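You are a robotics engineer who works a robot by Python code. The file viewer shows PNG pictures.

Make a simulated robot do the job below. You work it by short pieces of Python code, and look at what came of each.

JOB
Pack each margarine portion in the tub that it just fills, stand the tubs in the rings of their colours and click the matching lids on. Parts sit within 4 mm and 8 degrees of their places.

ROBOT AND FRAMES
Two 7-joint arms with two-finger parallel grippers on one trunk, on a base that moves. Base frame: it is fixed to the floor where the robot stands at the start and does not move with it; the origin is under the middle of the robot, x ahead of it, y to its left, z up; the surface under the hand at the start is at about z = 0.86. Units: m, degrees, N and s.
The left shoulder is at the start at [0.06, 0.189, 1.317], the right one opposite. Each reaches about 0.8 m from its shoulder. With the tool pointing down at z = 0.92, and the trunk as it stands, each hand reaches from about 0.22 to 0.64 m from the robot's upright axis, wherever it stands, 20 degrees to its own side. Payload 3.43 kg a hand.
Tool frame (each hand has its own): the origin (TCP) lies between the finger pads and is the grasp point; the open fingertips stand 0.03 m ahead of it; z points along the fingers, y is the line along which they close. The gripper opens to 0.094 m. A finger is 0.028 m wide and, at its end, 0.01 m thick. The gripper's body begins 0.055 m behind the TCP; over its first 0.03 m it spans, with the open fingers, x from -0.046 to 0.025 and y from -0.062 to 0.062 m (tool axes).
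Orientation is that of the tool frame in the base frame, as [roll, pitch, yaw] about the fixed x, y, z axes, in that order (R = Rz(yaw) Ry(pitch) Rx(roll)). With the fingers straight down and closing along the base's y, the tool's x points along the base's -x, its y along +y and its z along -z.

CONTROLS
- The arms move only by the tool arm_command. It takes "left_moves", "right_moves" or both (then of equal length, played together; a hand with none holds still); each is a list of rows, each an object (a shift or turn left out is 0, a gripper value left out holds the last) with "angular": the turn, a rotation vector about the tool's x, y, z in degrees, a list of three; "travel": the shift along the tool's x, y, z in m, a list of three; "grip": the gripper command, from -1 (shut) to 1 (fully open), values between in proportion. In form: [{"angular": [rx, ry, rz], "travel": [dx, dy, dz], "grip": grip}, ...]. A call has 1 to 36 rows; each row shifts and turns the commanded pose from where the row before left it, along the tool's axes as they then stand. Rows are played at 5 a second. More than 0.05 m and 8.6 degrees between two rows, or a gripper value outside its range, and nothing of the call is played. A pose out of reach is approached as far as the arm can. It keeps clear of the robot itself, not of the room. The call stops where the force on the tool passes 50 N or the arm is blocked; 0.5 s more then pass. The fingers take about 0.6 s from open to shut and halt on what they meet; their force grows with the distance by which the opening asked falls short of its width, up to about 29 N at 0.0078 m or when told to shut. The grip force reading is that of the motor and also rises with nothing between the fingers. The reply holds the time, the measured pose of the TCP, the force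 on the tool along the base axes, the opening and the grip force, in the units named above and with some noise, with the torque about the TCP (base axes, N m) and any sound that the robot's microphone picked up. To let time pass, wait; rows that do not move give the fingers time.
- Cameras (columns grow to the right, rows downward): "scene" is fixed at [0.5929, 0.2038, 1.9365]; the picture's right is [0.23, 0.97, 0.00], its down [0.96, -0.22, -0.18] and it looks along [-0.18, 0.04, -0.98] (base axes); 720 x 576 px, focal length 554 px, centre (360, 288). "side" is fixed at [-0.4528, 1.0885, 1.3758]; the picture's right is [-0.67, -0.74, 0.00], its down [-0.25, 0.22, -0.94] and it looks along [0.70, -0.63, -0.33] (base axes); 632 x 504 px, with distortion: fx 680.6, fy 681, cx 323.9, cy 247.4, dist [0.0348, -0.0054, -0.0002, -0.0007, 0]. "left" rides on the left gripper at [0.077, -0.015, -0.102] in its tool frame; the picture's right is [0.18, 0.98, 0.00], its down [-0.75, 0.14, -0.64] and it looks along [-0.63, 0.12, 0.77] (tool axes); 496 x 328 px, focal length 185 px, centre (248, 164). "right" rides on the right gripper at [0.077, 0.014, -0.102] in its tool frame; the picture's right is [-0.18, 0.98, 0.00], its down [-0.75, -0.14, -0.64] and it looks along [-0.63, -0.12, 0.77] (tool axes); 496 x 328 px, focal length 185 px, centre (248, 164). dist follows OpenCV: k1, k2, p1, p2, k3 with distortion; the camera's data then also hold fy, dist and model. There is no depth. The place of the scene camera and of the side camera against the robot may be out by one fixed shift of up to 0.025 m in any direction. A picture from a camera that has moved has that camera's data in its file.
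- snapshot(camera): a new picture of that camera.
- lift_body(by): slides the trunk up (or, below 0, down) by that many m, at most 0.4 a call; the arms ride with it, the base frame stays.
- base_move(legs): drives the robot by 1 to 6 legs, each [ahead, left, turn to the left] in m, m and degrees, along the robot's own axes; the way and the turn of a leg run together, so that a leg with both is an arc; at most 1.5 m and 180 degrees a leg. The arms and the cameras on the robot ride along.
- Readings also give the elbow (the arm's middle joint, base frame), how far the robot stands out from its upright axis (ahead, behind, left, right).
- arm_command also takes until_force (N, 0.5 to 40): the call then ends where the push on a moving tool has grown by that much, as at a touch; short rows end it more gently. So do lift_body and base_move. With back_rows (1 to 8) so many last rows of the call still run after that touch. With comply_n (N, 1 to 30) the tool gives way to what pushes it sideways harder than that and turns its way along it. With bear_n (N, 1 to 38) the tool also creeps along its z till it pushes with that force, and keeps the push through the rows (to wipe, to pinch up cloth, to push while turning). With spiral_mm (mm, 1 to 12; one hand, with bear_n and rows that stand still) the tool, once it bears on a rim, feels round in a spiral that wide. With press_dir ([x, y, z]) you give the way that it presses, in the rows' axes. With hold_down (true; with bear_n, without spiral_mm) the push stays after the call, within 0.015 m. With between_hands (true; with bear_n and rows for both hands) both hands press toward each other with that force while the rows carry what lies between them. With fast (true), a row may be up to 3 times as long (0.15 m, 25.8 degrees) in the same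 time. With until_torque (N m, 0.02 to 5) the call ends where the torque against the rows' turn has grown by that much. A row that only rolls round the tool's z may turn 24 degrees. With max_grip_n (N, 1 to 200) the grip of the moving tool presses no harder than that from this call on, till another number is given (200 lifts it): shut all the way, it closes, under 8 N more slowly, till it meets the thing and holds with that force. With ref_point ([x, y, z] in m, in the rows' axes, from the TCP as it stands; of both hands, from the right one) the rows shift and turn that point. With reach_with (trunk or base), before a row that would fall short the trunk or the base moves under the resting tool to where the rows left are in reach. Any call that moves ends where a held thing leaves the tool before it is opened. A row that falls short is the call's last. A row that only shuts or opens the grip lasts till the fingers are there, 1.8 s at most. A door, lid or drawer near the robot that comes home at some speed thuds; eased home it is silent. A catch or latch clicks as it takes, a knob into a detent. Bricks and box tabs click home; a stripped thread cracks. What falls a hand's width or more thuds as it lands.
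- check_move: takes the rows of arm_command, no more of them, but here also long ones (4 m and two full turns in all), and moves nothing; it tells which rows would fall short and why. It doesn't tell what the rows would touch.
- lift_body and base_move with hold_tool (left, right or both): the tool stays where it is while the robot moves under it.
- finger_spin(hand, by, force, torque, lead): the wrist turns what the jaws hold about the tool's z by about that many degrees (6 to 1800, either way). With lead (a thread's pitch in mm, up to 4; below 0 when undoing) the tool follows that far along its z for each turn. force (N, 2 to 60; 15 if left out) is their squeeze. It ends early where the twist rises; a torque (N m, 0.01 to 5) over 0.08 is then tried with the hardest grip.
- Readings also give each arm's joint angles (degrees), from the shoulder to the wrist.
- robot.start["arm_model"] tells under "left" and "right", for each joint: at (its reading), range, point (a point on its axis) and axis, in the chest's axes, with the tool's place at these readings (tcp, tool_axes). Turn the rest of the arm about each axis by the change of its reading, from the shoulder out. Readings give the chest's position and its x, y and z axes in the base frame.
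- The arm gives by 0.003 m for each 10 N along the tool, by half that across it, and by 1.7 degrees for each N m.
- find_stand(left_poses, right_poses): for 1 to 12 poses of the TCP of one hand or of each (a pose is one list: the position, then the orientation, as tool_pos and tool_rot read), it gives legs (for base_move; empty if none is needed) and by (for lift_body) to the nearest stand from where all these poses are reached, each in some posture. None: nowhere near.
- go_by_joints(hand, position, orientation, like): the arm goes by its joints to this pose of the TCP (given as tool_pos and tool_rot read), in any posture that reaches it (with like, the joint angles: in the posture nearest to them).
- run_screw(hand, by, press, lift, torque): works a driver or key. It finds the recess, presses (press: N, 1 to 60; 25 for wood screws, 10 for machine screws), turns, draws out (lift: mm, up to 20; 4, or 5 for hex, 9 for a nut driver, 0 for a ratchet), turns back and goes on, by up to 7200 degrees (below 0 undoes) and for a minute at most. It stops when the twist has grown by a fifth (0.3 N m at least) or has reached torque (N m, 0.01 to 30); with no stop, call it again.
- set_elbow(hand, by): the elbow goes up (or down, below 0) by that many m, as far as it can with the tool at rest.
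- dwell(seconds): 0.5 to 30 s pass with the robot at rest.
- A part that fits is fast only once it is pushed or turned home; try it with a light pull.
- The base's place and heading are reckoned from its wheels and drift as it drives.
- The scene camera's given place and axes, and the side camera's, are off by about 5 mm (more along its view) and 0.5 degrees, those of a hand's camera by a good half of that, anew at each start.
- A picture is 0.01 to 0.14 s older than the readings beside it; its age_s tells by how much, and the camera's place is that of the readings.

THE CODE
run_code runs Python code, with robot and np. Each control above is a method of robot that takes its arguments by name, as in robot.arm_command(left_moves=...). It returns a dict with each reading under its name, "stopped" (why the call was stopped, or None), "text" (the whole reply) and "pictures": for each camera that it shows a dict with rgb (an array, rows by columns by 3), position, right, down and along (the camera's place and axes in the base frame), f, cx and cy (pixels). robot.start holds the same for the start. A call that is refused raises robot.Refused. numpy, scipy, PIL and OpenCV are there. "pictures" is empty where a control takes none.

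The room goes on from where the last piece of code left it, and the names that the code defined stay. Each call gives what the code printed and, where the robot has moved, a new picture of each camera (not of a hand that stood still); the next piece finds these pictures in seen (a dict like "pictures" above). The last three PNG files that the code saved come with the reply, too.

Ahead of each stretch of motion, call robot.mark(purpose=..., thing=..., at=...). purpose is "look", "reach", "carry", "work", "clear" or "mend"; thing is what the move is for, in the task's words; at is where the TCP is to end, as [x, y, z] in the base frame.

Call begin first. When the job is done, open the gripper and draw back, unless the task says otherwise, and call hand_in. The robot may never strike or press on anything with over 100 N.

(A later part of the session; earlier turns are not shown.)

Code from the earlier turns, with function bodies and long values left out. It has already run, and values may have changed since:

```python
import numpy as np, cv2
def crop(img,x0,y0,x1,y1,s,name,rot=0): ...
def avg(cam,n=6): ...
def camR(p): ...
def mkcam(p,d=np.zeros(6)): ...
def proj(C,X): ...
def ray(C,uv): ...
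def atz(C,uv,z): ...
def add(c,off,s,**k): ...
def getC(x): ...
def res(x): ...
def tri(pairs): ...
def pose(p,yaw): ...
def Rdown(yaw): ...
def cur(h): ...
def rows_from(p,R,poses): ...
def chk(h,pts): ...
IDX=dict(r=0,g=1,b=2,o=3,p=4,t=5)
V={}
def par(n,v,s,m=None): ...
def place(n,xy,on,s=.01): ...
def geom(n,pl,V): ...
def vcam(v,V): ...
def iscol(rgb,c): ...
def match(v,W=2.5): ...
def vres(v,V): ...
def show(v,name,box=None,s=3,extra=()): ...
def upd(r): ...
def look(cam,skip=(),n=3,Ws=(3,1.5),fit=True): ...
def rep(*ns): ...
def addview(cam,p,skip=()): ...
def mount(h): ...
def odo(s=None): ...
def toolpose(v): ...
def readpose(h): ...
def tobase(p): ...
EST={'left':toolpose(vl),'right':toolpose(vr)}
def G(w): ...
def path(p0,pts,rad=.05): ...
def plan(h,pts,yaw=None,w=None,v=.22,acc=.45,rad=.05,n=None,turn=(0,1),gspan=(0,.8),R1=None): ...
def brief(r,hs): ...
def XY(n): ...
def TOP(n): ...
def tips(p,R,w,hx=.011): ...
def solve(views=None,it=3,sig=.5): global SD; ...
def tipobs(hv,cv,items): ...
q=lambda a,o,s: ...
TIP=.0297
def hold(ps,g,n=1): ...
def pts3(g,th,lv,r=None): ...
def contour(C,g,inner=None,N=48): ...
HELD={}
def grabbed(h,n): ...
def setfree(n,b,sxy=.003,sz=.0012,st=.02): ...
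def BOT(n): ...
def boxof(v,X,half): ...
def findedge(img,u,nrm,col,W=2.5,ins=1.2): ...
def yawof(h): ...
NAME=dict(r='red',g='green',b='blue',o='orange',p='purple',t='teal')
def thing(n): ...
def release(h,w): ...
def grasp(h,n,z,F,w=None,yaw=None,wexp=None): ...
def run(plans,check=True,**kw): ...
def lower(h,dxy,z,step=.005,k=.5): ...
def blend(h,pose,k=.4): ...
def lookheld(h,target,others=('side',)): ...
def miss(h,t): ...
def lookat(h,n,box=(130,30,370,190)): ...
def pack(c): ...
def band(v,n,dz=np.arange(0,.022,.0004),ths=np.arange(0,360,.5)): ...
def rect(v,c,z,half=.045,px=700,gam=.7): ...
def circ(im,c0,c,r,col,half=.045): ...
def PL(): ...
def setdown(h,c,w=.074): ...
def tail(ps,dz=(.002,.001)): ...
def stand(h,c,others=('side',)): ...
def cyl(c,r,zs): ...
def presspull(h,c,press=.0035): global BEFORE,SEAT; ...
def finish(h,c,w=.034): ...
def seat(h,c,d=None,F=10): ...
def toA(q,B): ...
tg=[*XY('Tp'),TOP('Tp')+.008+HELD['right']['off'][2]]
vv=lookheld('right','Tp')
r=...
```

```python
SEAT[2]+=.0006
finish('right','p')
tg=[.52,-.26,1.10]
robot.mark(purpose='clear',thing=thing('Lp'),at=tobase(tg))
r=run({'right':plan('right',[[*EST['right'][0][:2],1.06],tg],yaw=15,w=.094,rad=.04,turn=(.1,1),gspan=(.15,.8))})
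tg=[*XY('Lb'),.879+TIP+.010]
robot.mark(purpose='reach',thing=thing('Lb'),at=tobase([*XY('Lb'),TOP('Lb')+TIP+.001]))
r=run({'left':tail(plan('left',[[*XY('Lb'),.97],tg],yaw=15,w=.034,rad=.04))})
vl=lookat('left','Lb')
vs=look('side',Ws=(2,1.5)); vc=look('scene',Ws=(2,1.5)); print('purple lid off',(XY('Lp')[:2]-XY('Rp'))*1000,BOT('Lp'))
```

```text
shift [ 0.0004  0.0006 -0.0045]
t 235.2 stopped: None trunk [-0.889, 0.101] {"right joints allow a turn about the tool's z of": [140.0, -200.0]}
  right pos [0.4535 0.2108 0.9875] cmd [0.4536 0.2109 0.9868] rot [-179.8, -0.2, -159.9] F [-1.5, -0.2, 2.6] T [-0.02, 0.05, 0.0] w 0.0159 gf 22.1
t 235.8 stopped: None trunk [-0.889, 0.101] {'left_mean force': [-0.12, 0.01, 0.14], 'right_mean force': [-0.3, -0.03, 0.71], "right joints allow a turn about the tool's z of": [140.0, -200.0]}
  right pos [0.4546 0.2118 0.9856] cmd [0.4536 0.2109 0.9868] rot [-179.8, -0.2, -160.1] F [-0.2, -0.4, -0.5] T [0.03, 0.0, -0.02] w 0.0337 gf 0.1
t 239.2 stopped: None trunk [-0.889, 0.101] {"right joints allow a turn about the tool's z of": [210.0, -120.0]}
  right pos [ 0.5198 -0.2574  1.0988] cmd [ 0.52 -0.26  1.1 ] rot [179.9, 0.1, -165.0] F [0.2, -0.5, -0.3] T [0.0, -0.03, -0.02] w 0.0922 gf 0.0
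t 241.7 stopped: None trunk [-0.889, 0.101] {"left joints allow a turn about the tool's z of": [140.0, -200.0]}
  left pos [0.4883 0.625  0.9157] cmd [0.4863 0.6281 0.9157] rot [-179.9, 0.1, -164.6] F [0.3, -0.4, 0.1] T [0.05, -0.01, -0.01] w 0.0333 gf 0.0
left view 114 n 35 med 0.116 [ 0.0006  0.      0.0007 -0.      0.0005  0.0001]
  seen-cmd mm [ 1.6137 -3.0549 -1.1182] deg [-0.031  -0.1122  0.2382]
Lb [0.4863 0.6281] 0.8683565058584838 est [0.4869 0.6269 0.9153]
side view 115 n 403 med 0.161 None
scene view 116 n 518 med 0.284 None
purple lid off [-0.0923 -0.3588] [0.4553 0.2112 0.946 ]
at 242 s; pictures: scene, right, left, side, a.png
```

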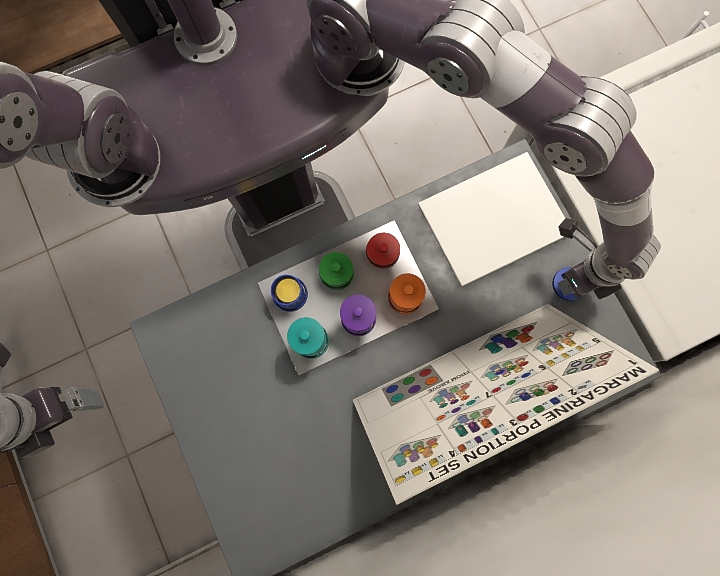

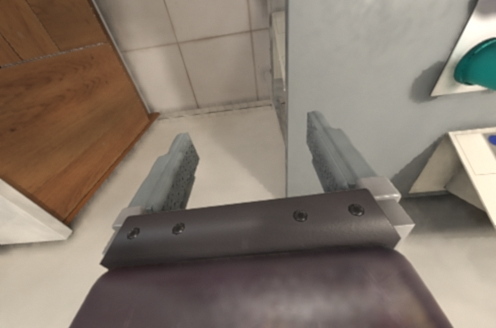

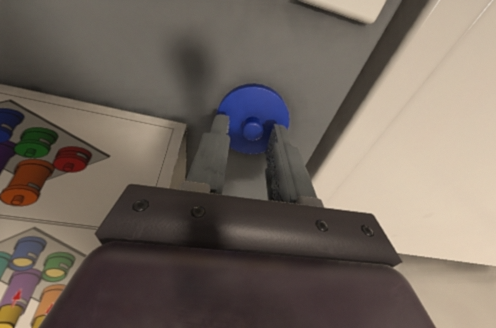

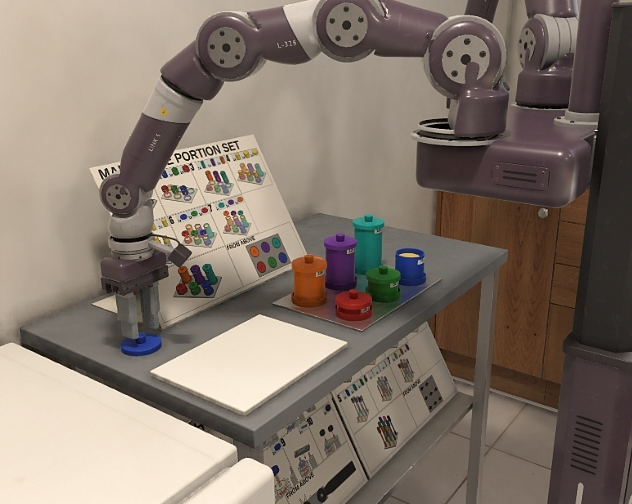

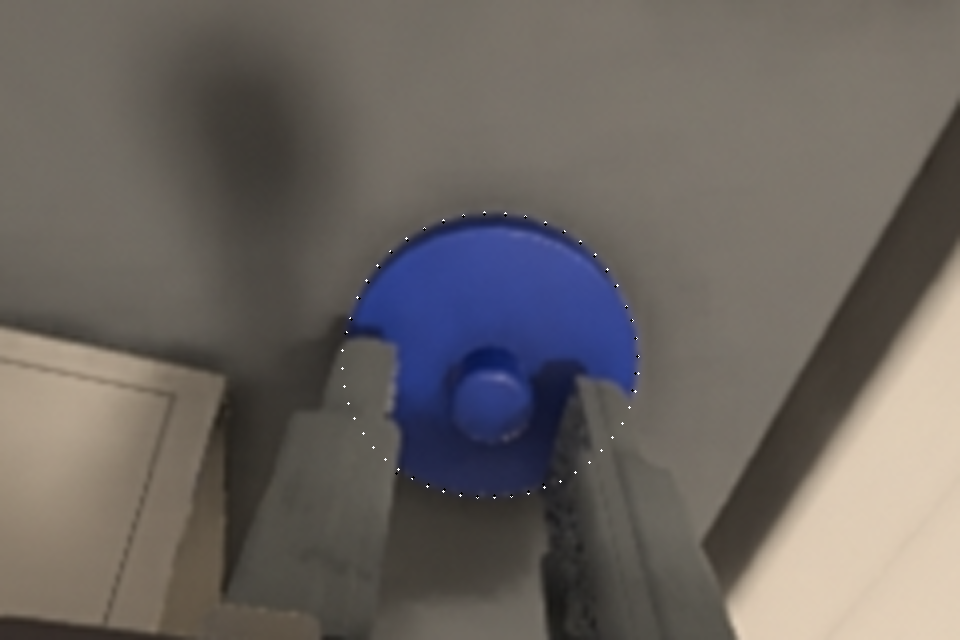

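```python
blend('left',toolpose(vl),.4)
grasp('left','Lb',TOP('Lb')+TIP+.002,25,yaw=15,wexp=.016)
tg=[*XY('Tb'),TOP('Tb')+.009+HELD['left']['off'][2]]
robot.mark(purpose='carry',thing=thing('Lb'),at=tobase([*XY('Tb'),TOP('Tb')+HELD['left']['off'][2]-.005]))
r=run({'left':tail(plan('left',[[*EST['left'][0][:2],.955],[.40,.50,1.03],[*XY('Tb'),1.025],tg],yaw=-25,rad=[.04,.07,.04],acc=.3,turn=(.12,.7)))})
vv=lookheld('left','Tb')
```

```text
seen-cmd mm [ 0.9607 -1.8204 -0.6713] deg [-0.0187 -0.0671  0.1442]
t 243.8 stopped: None trunk [-0.889, 0.101] {"left joints allow a turn about the tool's z of": [140.0, -200.0]}
  left pos [0.4866 0.6283 0.901 ] cmd [0.4863 0.6281 0.9001] rot [180.0, -0.1, -165.3] F [1.0, -0.4, 1.1] T [0.0, -0.02, 0.0] w 0.0159 gf 23.6
t 248.9 stopped: None trunk [-0.889, 0.101] {"left joints allow a turn about the tool's z of": [350.0, -160.0]}
  left pos [0.376  0.0934 0.9687] cmd [0.3784 0.093  0.9683] rot [-179.9, 0.0, 155.1] F [-0.4, 0.3, 0.7] T [0.02, -0.03, 0.0] w 0.0159 gf 23.2
tool [0.3769 0.0934 0.9686] [-179.75     -0.0947  155.0341] off was [-0.     -0.      0.0411] now [0.0004 0.0001 0.041 ] tilt [0.5672 0.0306] sd [0.0003 0.0003 0.0103 0.0128]
held-target mm [-1.9572  0.5121] gap 0.006299803676778071 [('left', [('Lb', 26)]), ('side', [('Tb', 34), ('Lb', 26)])]
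  seen-cmd mm [-1.4933  0.4233  0.2718] deg [-0.1866  0.1914  0.0343]
at 249 s; pictures: scene, left, side, a.png
```

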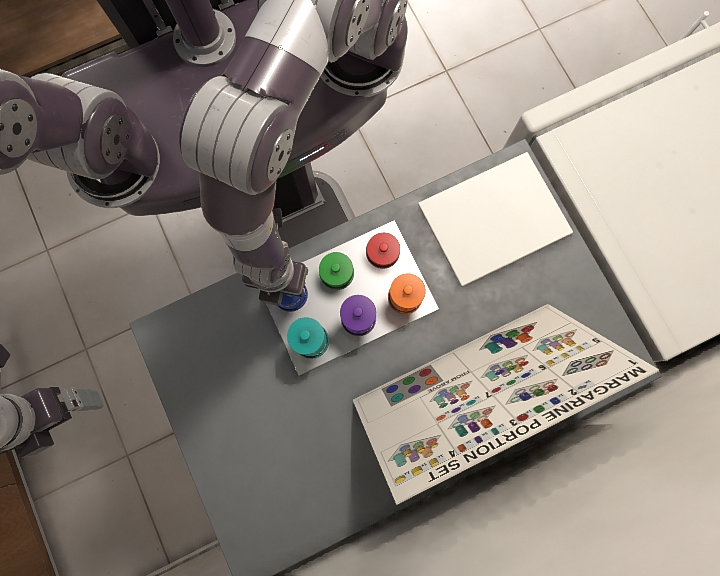

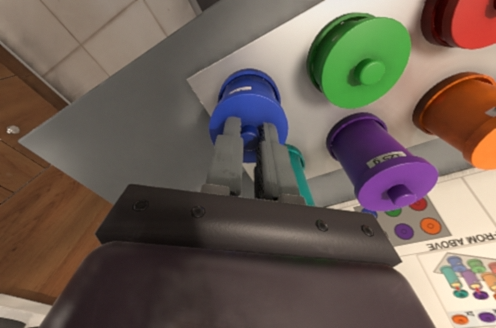

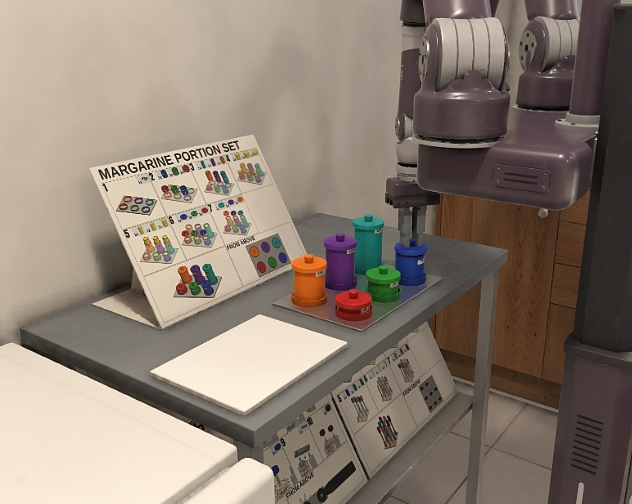

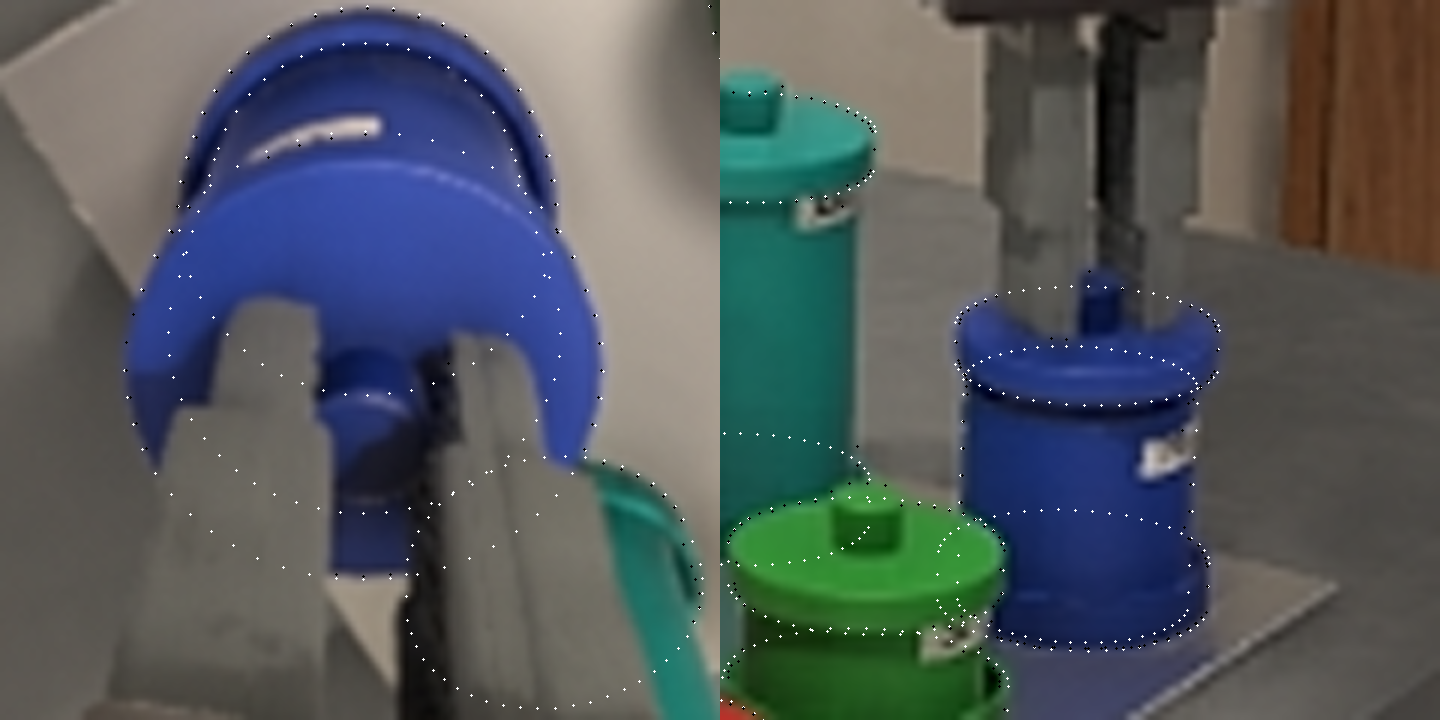

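```python
blend('left',toolpose(vv[0]),.3)
r=seat('left','b')
vv=lookheld('left','Tb')
if r.get('heard')=='snap' and BOT('Lb')[2]-TOP('Tb')<-.0045: r=presspull('left','b',press=0)
```

```text
seen-cmd mm [-0.896   0.254   0.1631] deg [-0.112   0.1148  0.0206]
shift [ 0.0013 -0.0004] rim-level z 0.9622910001111205
t 251.5 stopped: stopped in row 10 (left hand): the force on the tool changed by as much as was asked; the commanded pose now lies on the row's line, as far along as the tool got trunk [-0.886, 0.104] {"left joints allow a turn about the tool's z of": [350.0, -160.0], 'heard': 'snap', 'stopped in row 10 (left hand)': "the force on the tool changed by as much as was asked; the commanded pose now lies on the row's line, as far along as the tool got"}
  left pos [0.378  0.0924 0.9576] cmd [0.378  0.0924 0.9576] rot [-179.9, -0.2, 155.1] F [0.1, 1.6, 0.3] T [0.09, -0.01, -0.04] w 0.0159 gf 22.7
tool [0.3789 0.0925 0.9565] [-179.792    -0.2694  155.0774] off was [0.0004 0.0001 0.041 ] now [0.0006 0.     0.0409] tilt [0.1823 0.1733] sd [0.0003 0.0003 0.0099 0.0126]
held-target mm [-0.2735 -0.2264] gap -0.005599443811398985 [('left', [('Lb', 23)]), ('side', [('Tb', 40), ('Lb', 30)])]
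  seen-cmd mm [ 0.1504 -0.3018 -0.3963] deg [-0.0208  0.2765  0.0579]
t 252.6 stopped: None trunk [-0.886, 0.104] {'left_mean force': [0.21, 0.23, -1.24], 'right_mean force': [-0.03, 0.13, 0.25], "left joints allow a turn about the tool's z of": [350.0, -160.0]}
  left pos [0.38   0.0926 0.9605] cmd [0.3788 0.0927 0.9612] rot [-180.0, -0.2, 155.1] F [-0.4, -0.3, -1.6] T [-0.01, -0.02, -0.02] w 0.0159 gf 22.8
at 253 s; pictures: scene, left, side, a.png, b.png
```

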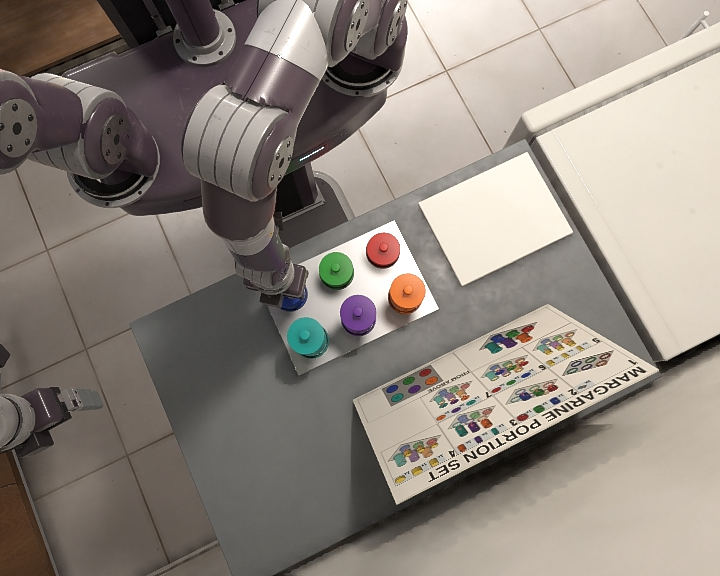

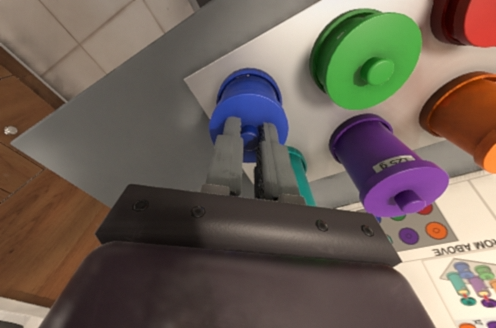

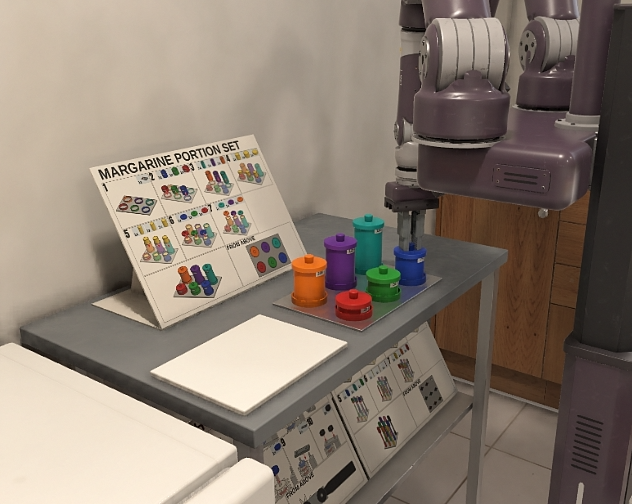

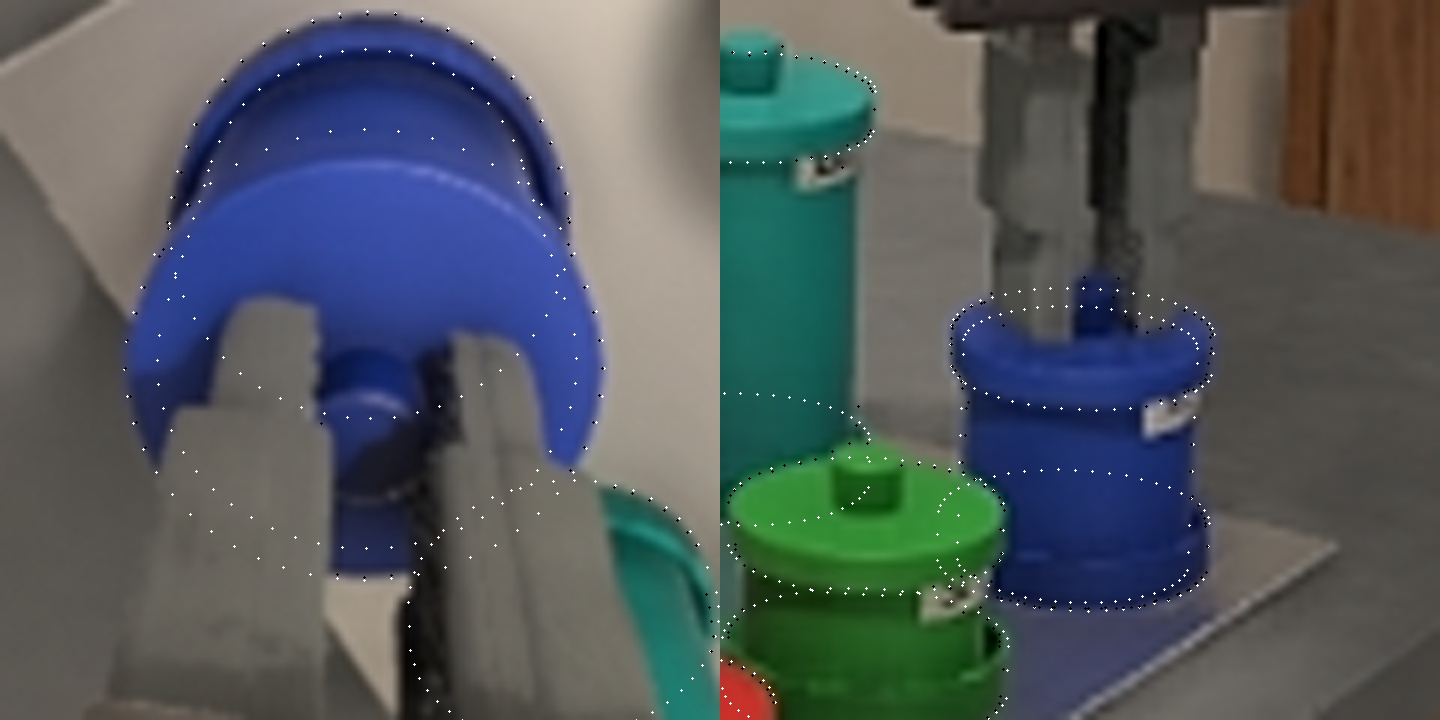

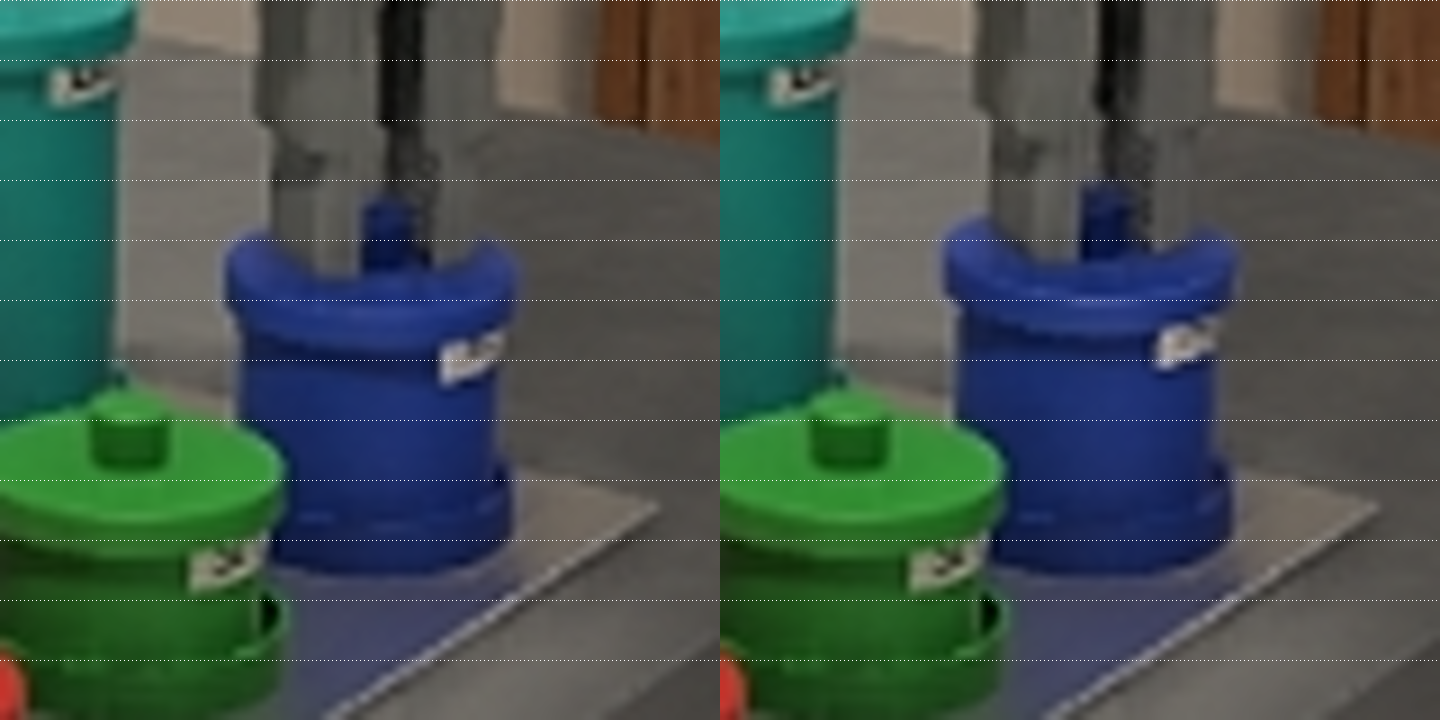

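```python
SEAT[2]+=.0006
finish('left','b')
tg=[.34,.53,1.13]
robot.mark(purpose='clear',thing=thing('Lb'),at=tobase(tg))
r=run({'left':plan('left',[[*EST['left'][0][:2],1.03],[.385,.28,1.10],tg],yaw=5,w=.094,rad=[.035,.1],turn=(.45,1),gspan=(.2,.7))})
for c in 'rgbopt': setfree('L'+c,BOT('L'+c),.003,.002,.04)
vs=look('side',n=5,Ws=(2,1.5)); vc=look('scene',n=5,Ws=(2,1.5)); vl=look('left')
for c in 'rgbopt':
    top=PL()+V['hT'][0]+IDX[c]*V['dh'][0]
    print(NAME[c],'lid-ring mm',np.round((XY('L'+c)[:2]-XY('R'+c))*1000,1),'skirt below rim mm',round((top-BOT('L'+c)[2])*1000,1),'tilt',np.round(np.degrees(XY('L'+c)[2:]),1))
crop(vs['p']['rgb'],265,200,455,340,7,'a.png'); crop(vc['p']['rgb'],245,205,455,385,6,'b.png')
```

```text
shift [-0.0003  0.0007 -0.0045]
t 253.3 stopped: None trunk [-0.886, 0.104] {"left joints allow a turn about the tool's z of": [350.0, -160.0]}
  left pos [0.3784 0.0928 0.9565] cmd [0.3785 0.0934 0.9567] rot [-180.0, -0.2, 155.1] F [0.4, 0.1, 2.5] T [0.0, -0.01, 0.0] w 0.0159 gf 22.9
t 253.9 stopped: None trunk [-0.886, 0.104] {'left_mean force': [0.09, 0.46, 1.1], 'right_mean force': [-0.01, -0.01, 0.12], "left joints allow a turn about the tool's z of": [350.0, -160.0]}
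  left pos [0.3803 0.093  0.9557] cmd [0.3785 0.0934 0.9567] rot [-180.0, -0.3, 155.1] F [0.4, 0.1, 0.5] T [0.01, -0.01, 0.03] w 0.0339 gf 0.1
t 257.5 stopped: None trunk [-0.886, 0.104] {"left joints allow a turn about the tool's z of": [130.0, -210.0]}
  left pos [0.3393 0.5325 1.1305] cmd [0.34 0.53 1.13] rot [179.9, 0.2, -175.1] F [-1.1, 0.6, 0.2] T [-0.01, -0.01, 0.01] w 0.0941 gf 0.0
side view 121 n 349 med 0.151 None
scene view 122 n 458 med 0.191 None
left view 123 n 193 med 0.125 [-0.001  -0.0002  0.0006  0.0009 -0.0008 -0.0004]
red lid-ring mm [0.8 0. ] skirt below rim mm 5.6 tilt [-0.3 -0. ]
green lid-ring mm [ 0.7 -0. ] skirt below rim mm 5.6 tilt [-0.4  0.1]
blue lid-ring mm [ 0.4 -0.1] skirt below rim mm 5.8 tilt [-0.  0.]
orange lid-ring mm [ 0.5 -0.8] skirt below rim mm 5.5 tilt [-0.6  1.2]
purple lid-ring mm [-0.  -0.4] skirt below rim mm 5.9 tilt [0.3 0.7]
teal lid-ring mm [-0.2 -0.4] skirt below rim mm 5.7 tilt [-0.9  0.1]
at 258 s; pictures: scene, left, side, a.png, b.png
```

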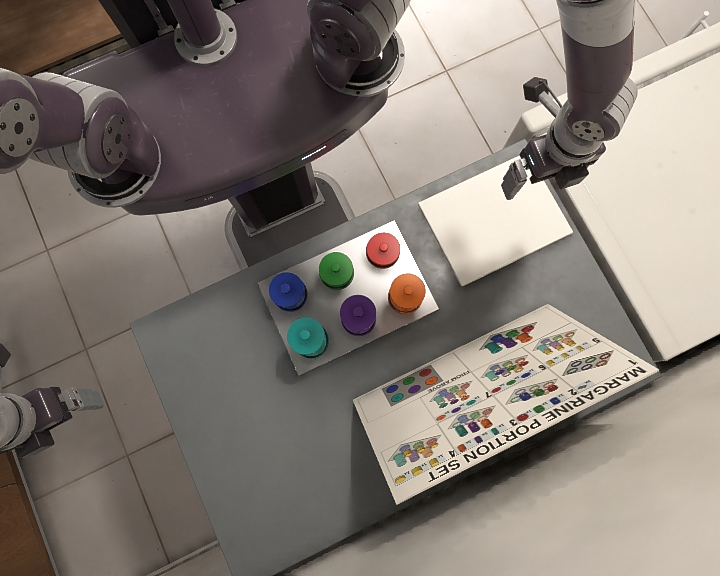

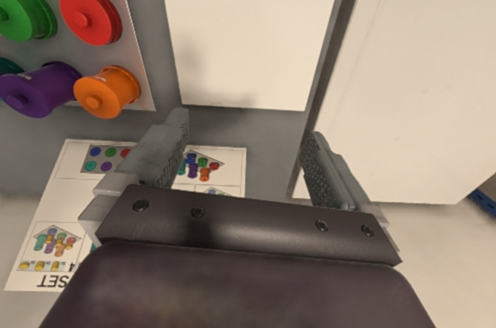

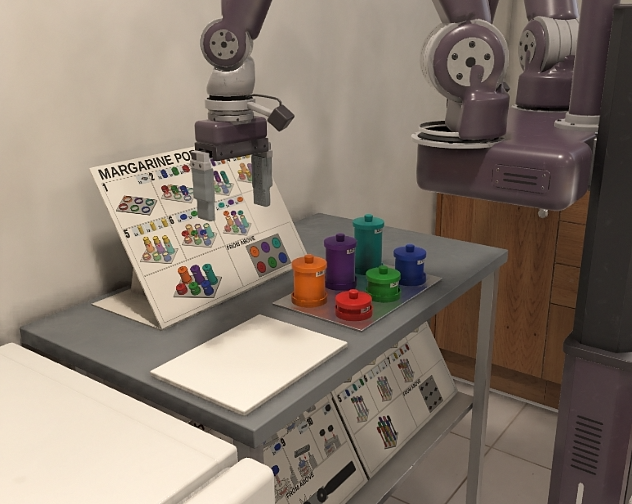

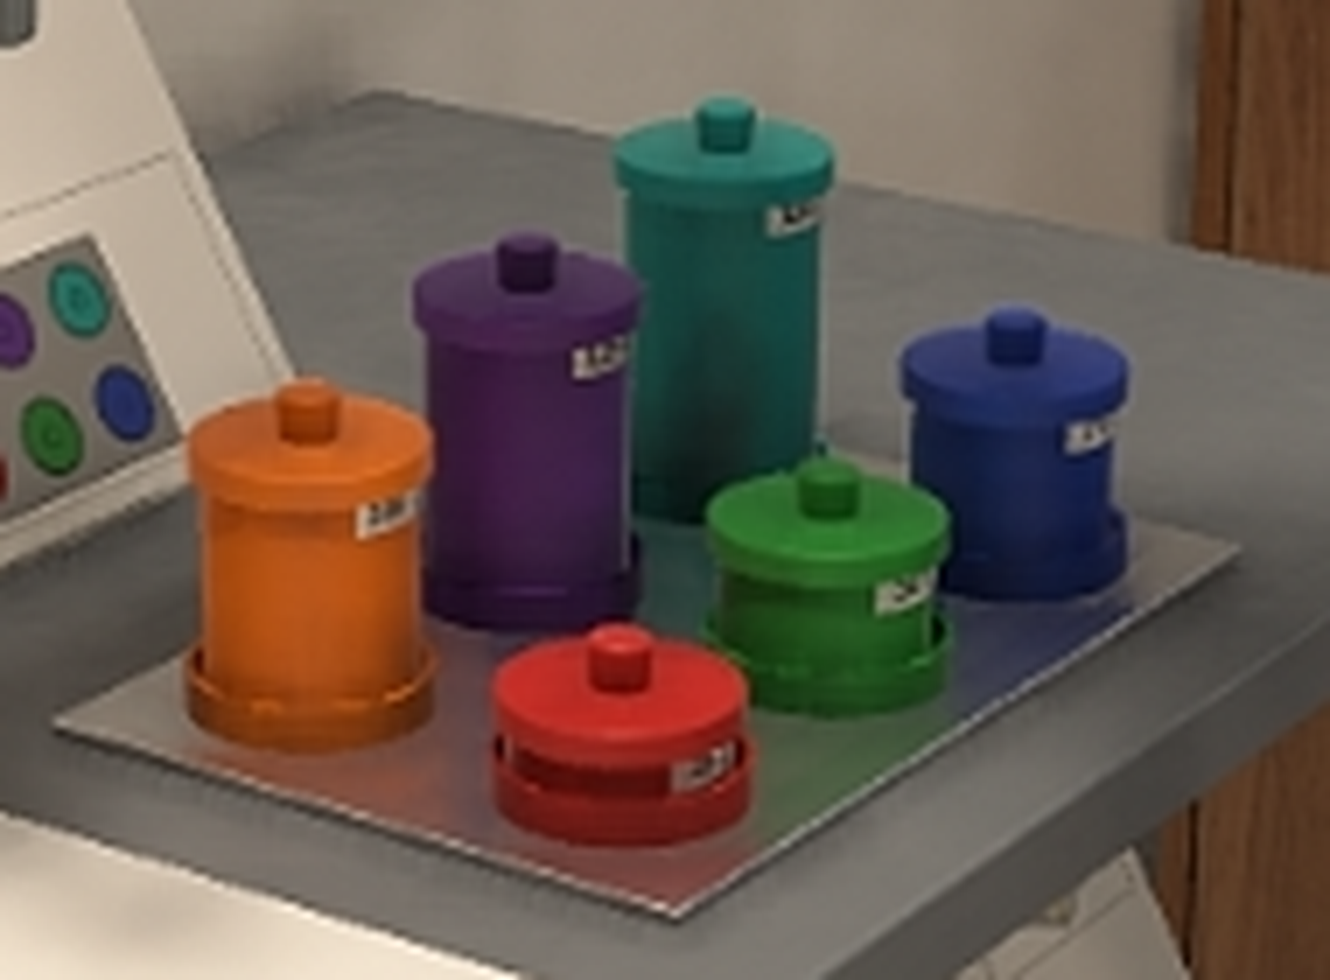

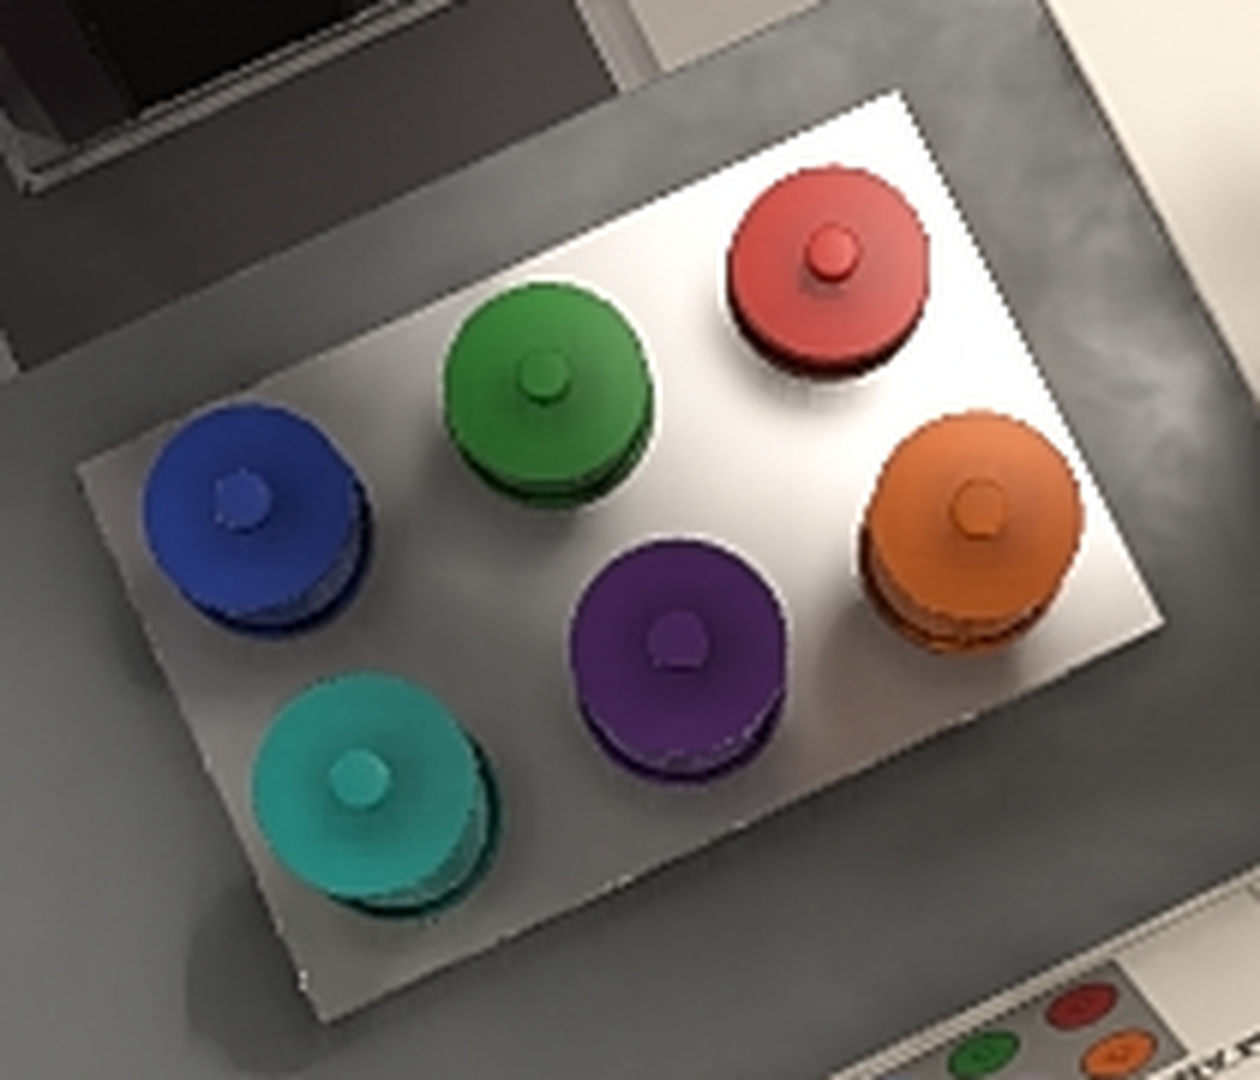

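Request:
hand_in()

```text
Handed in.
```

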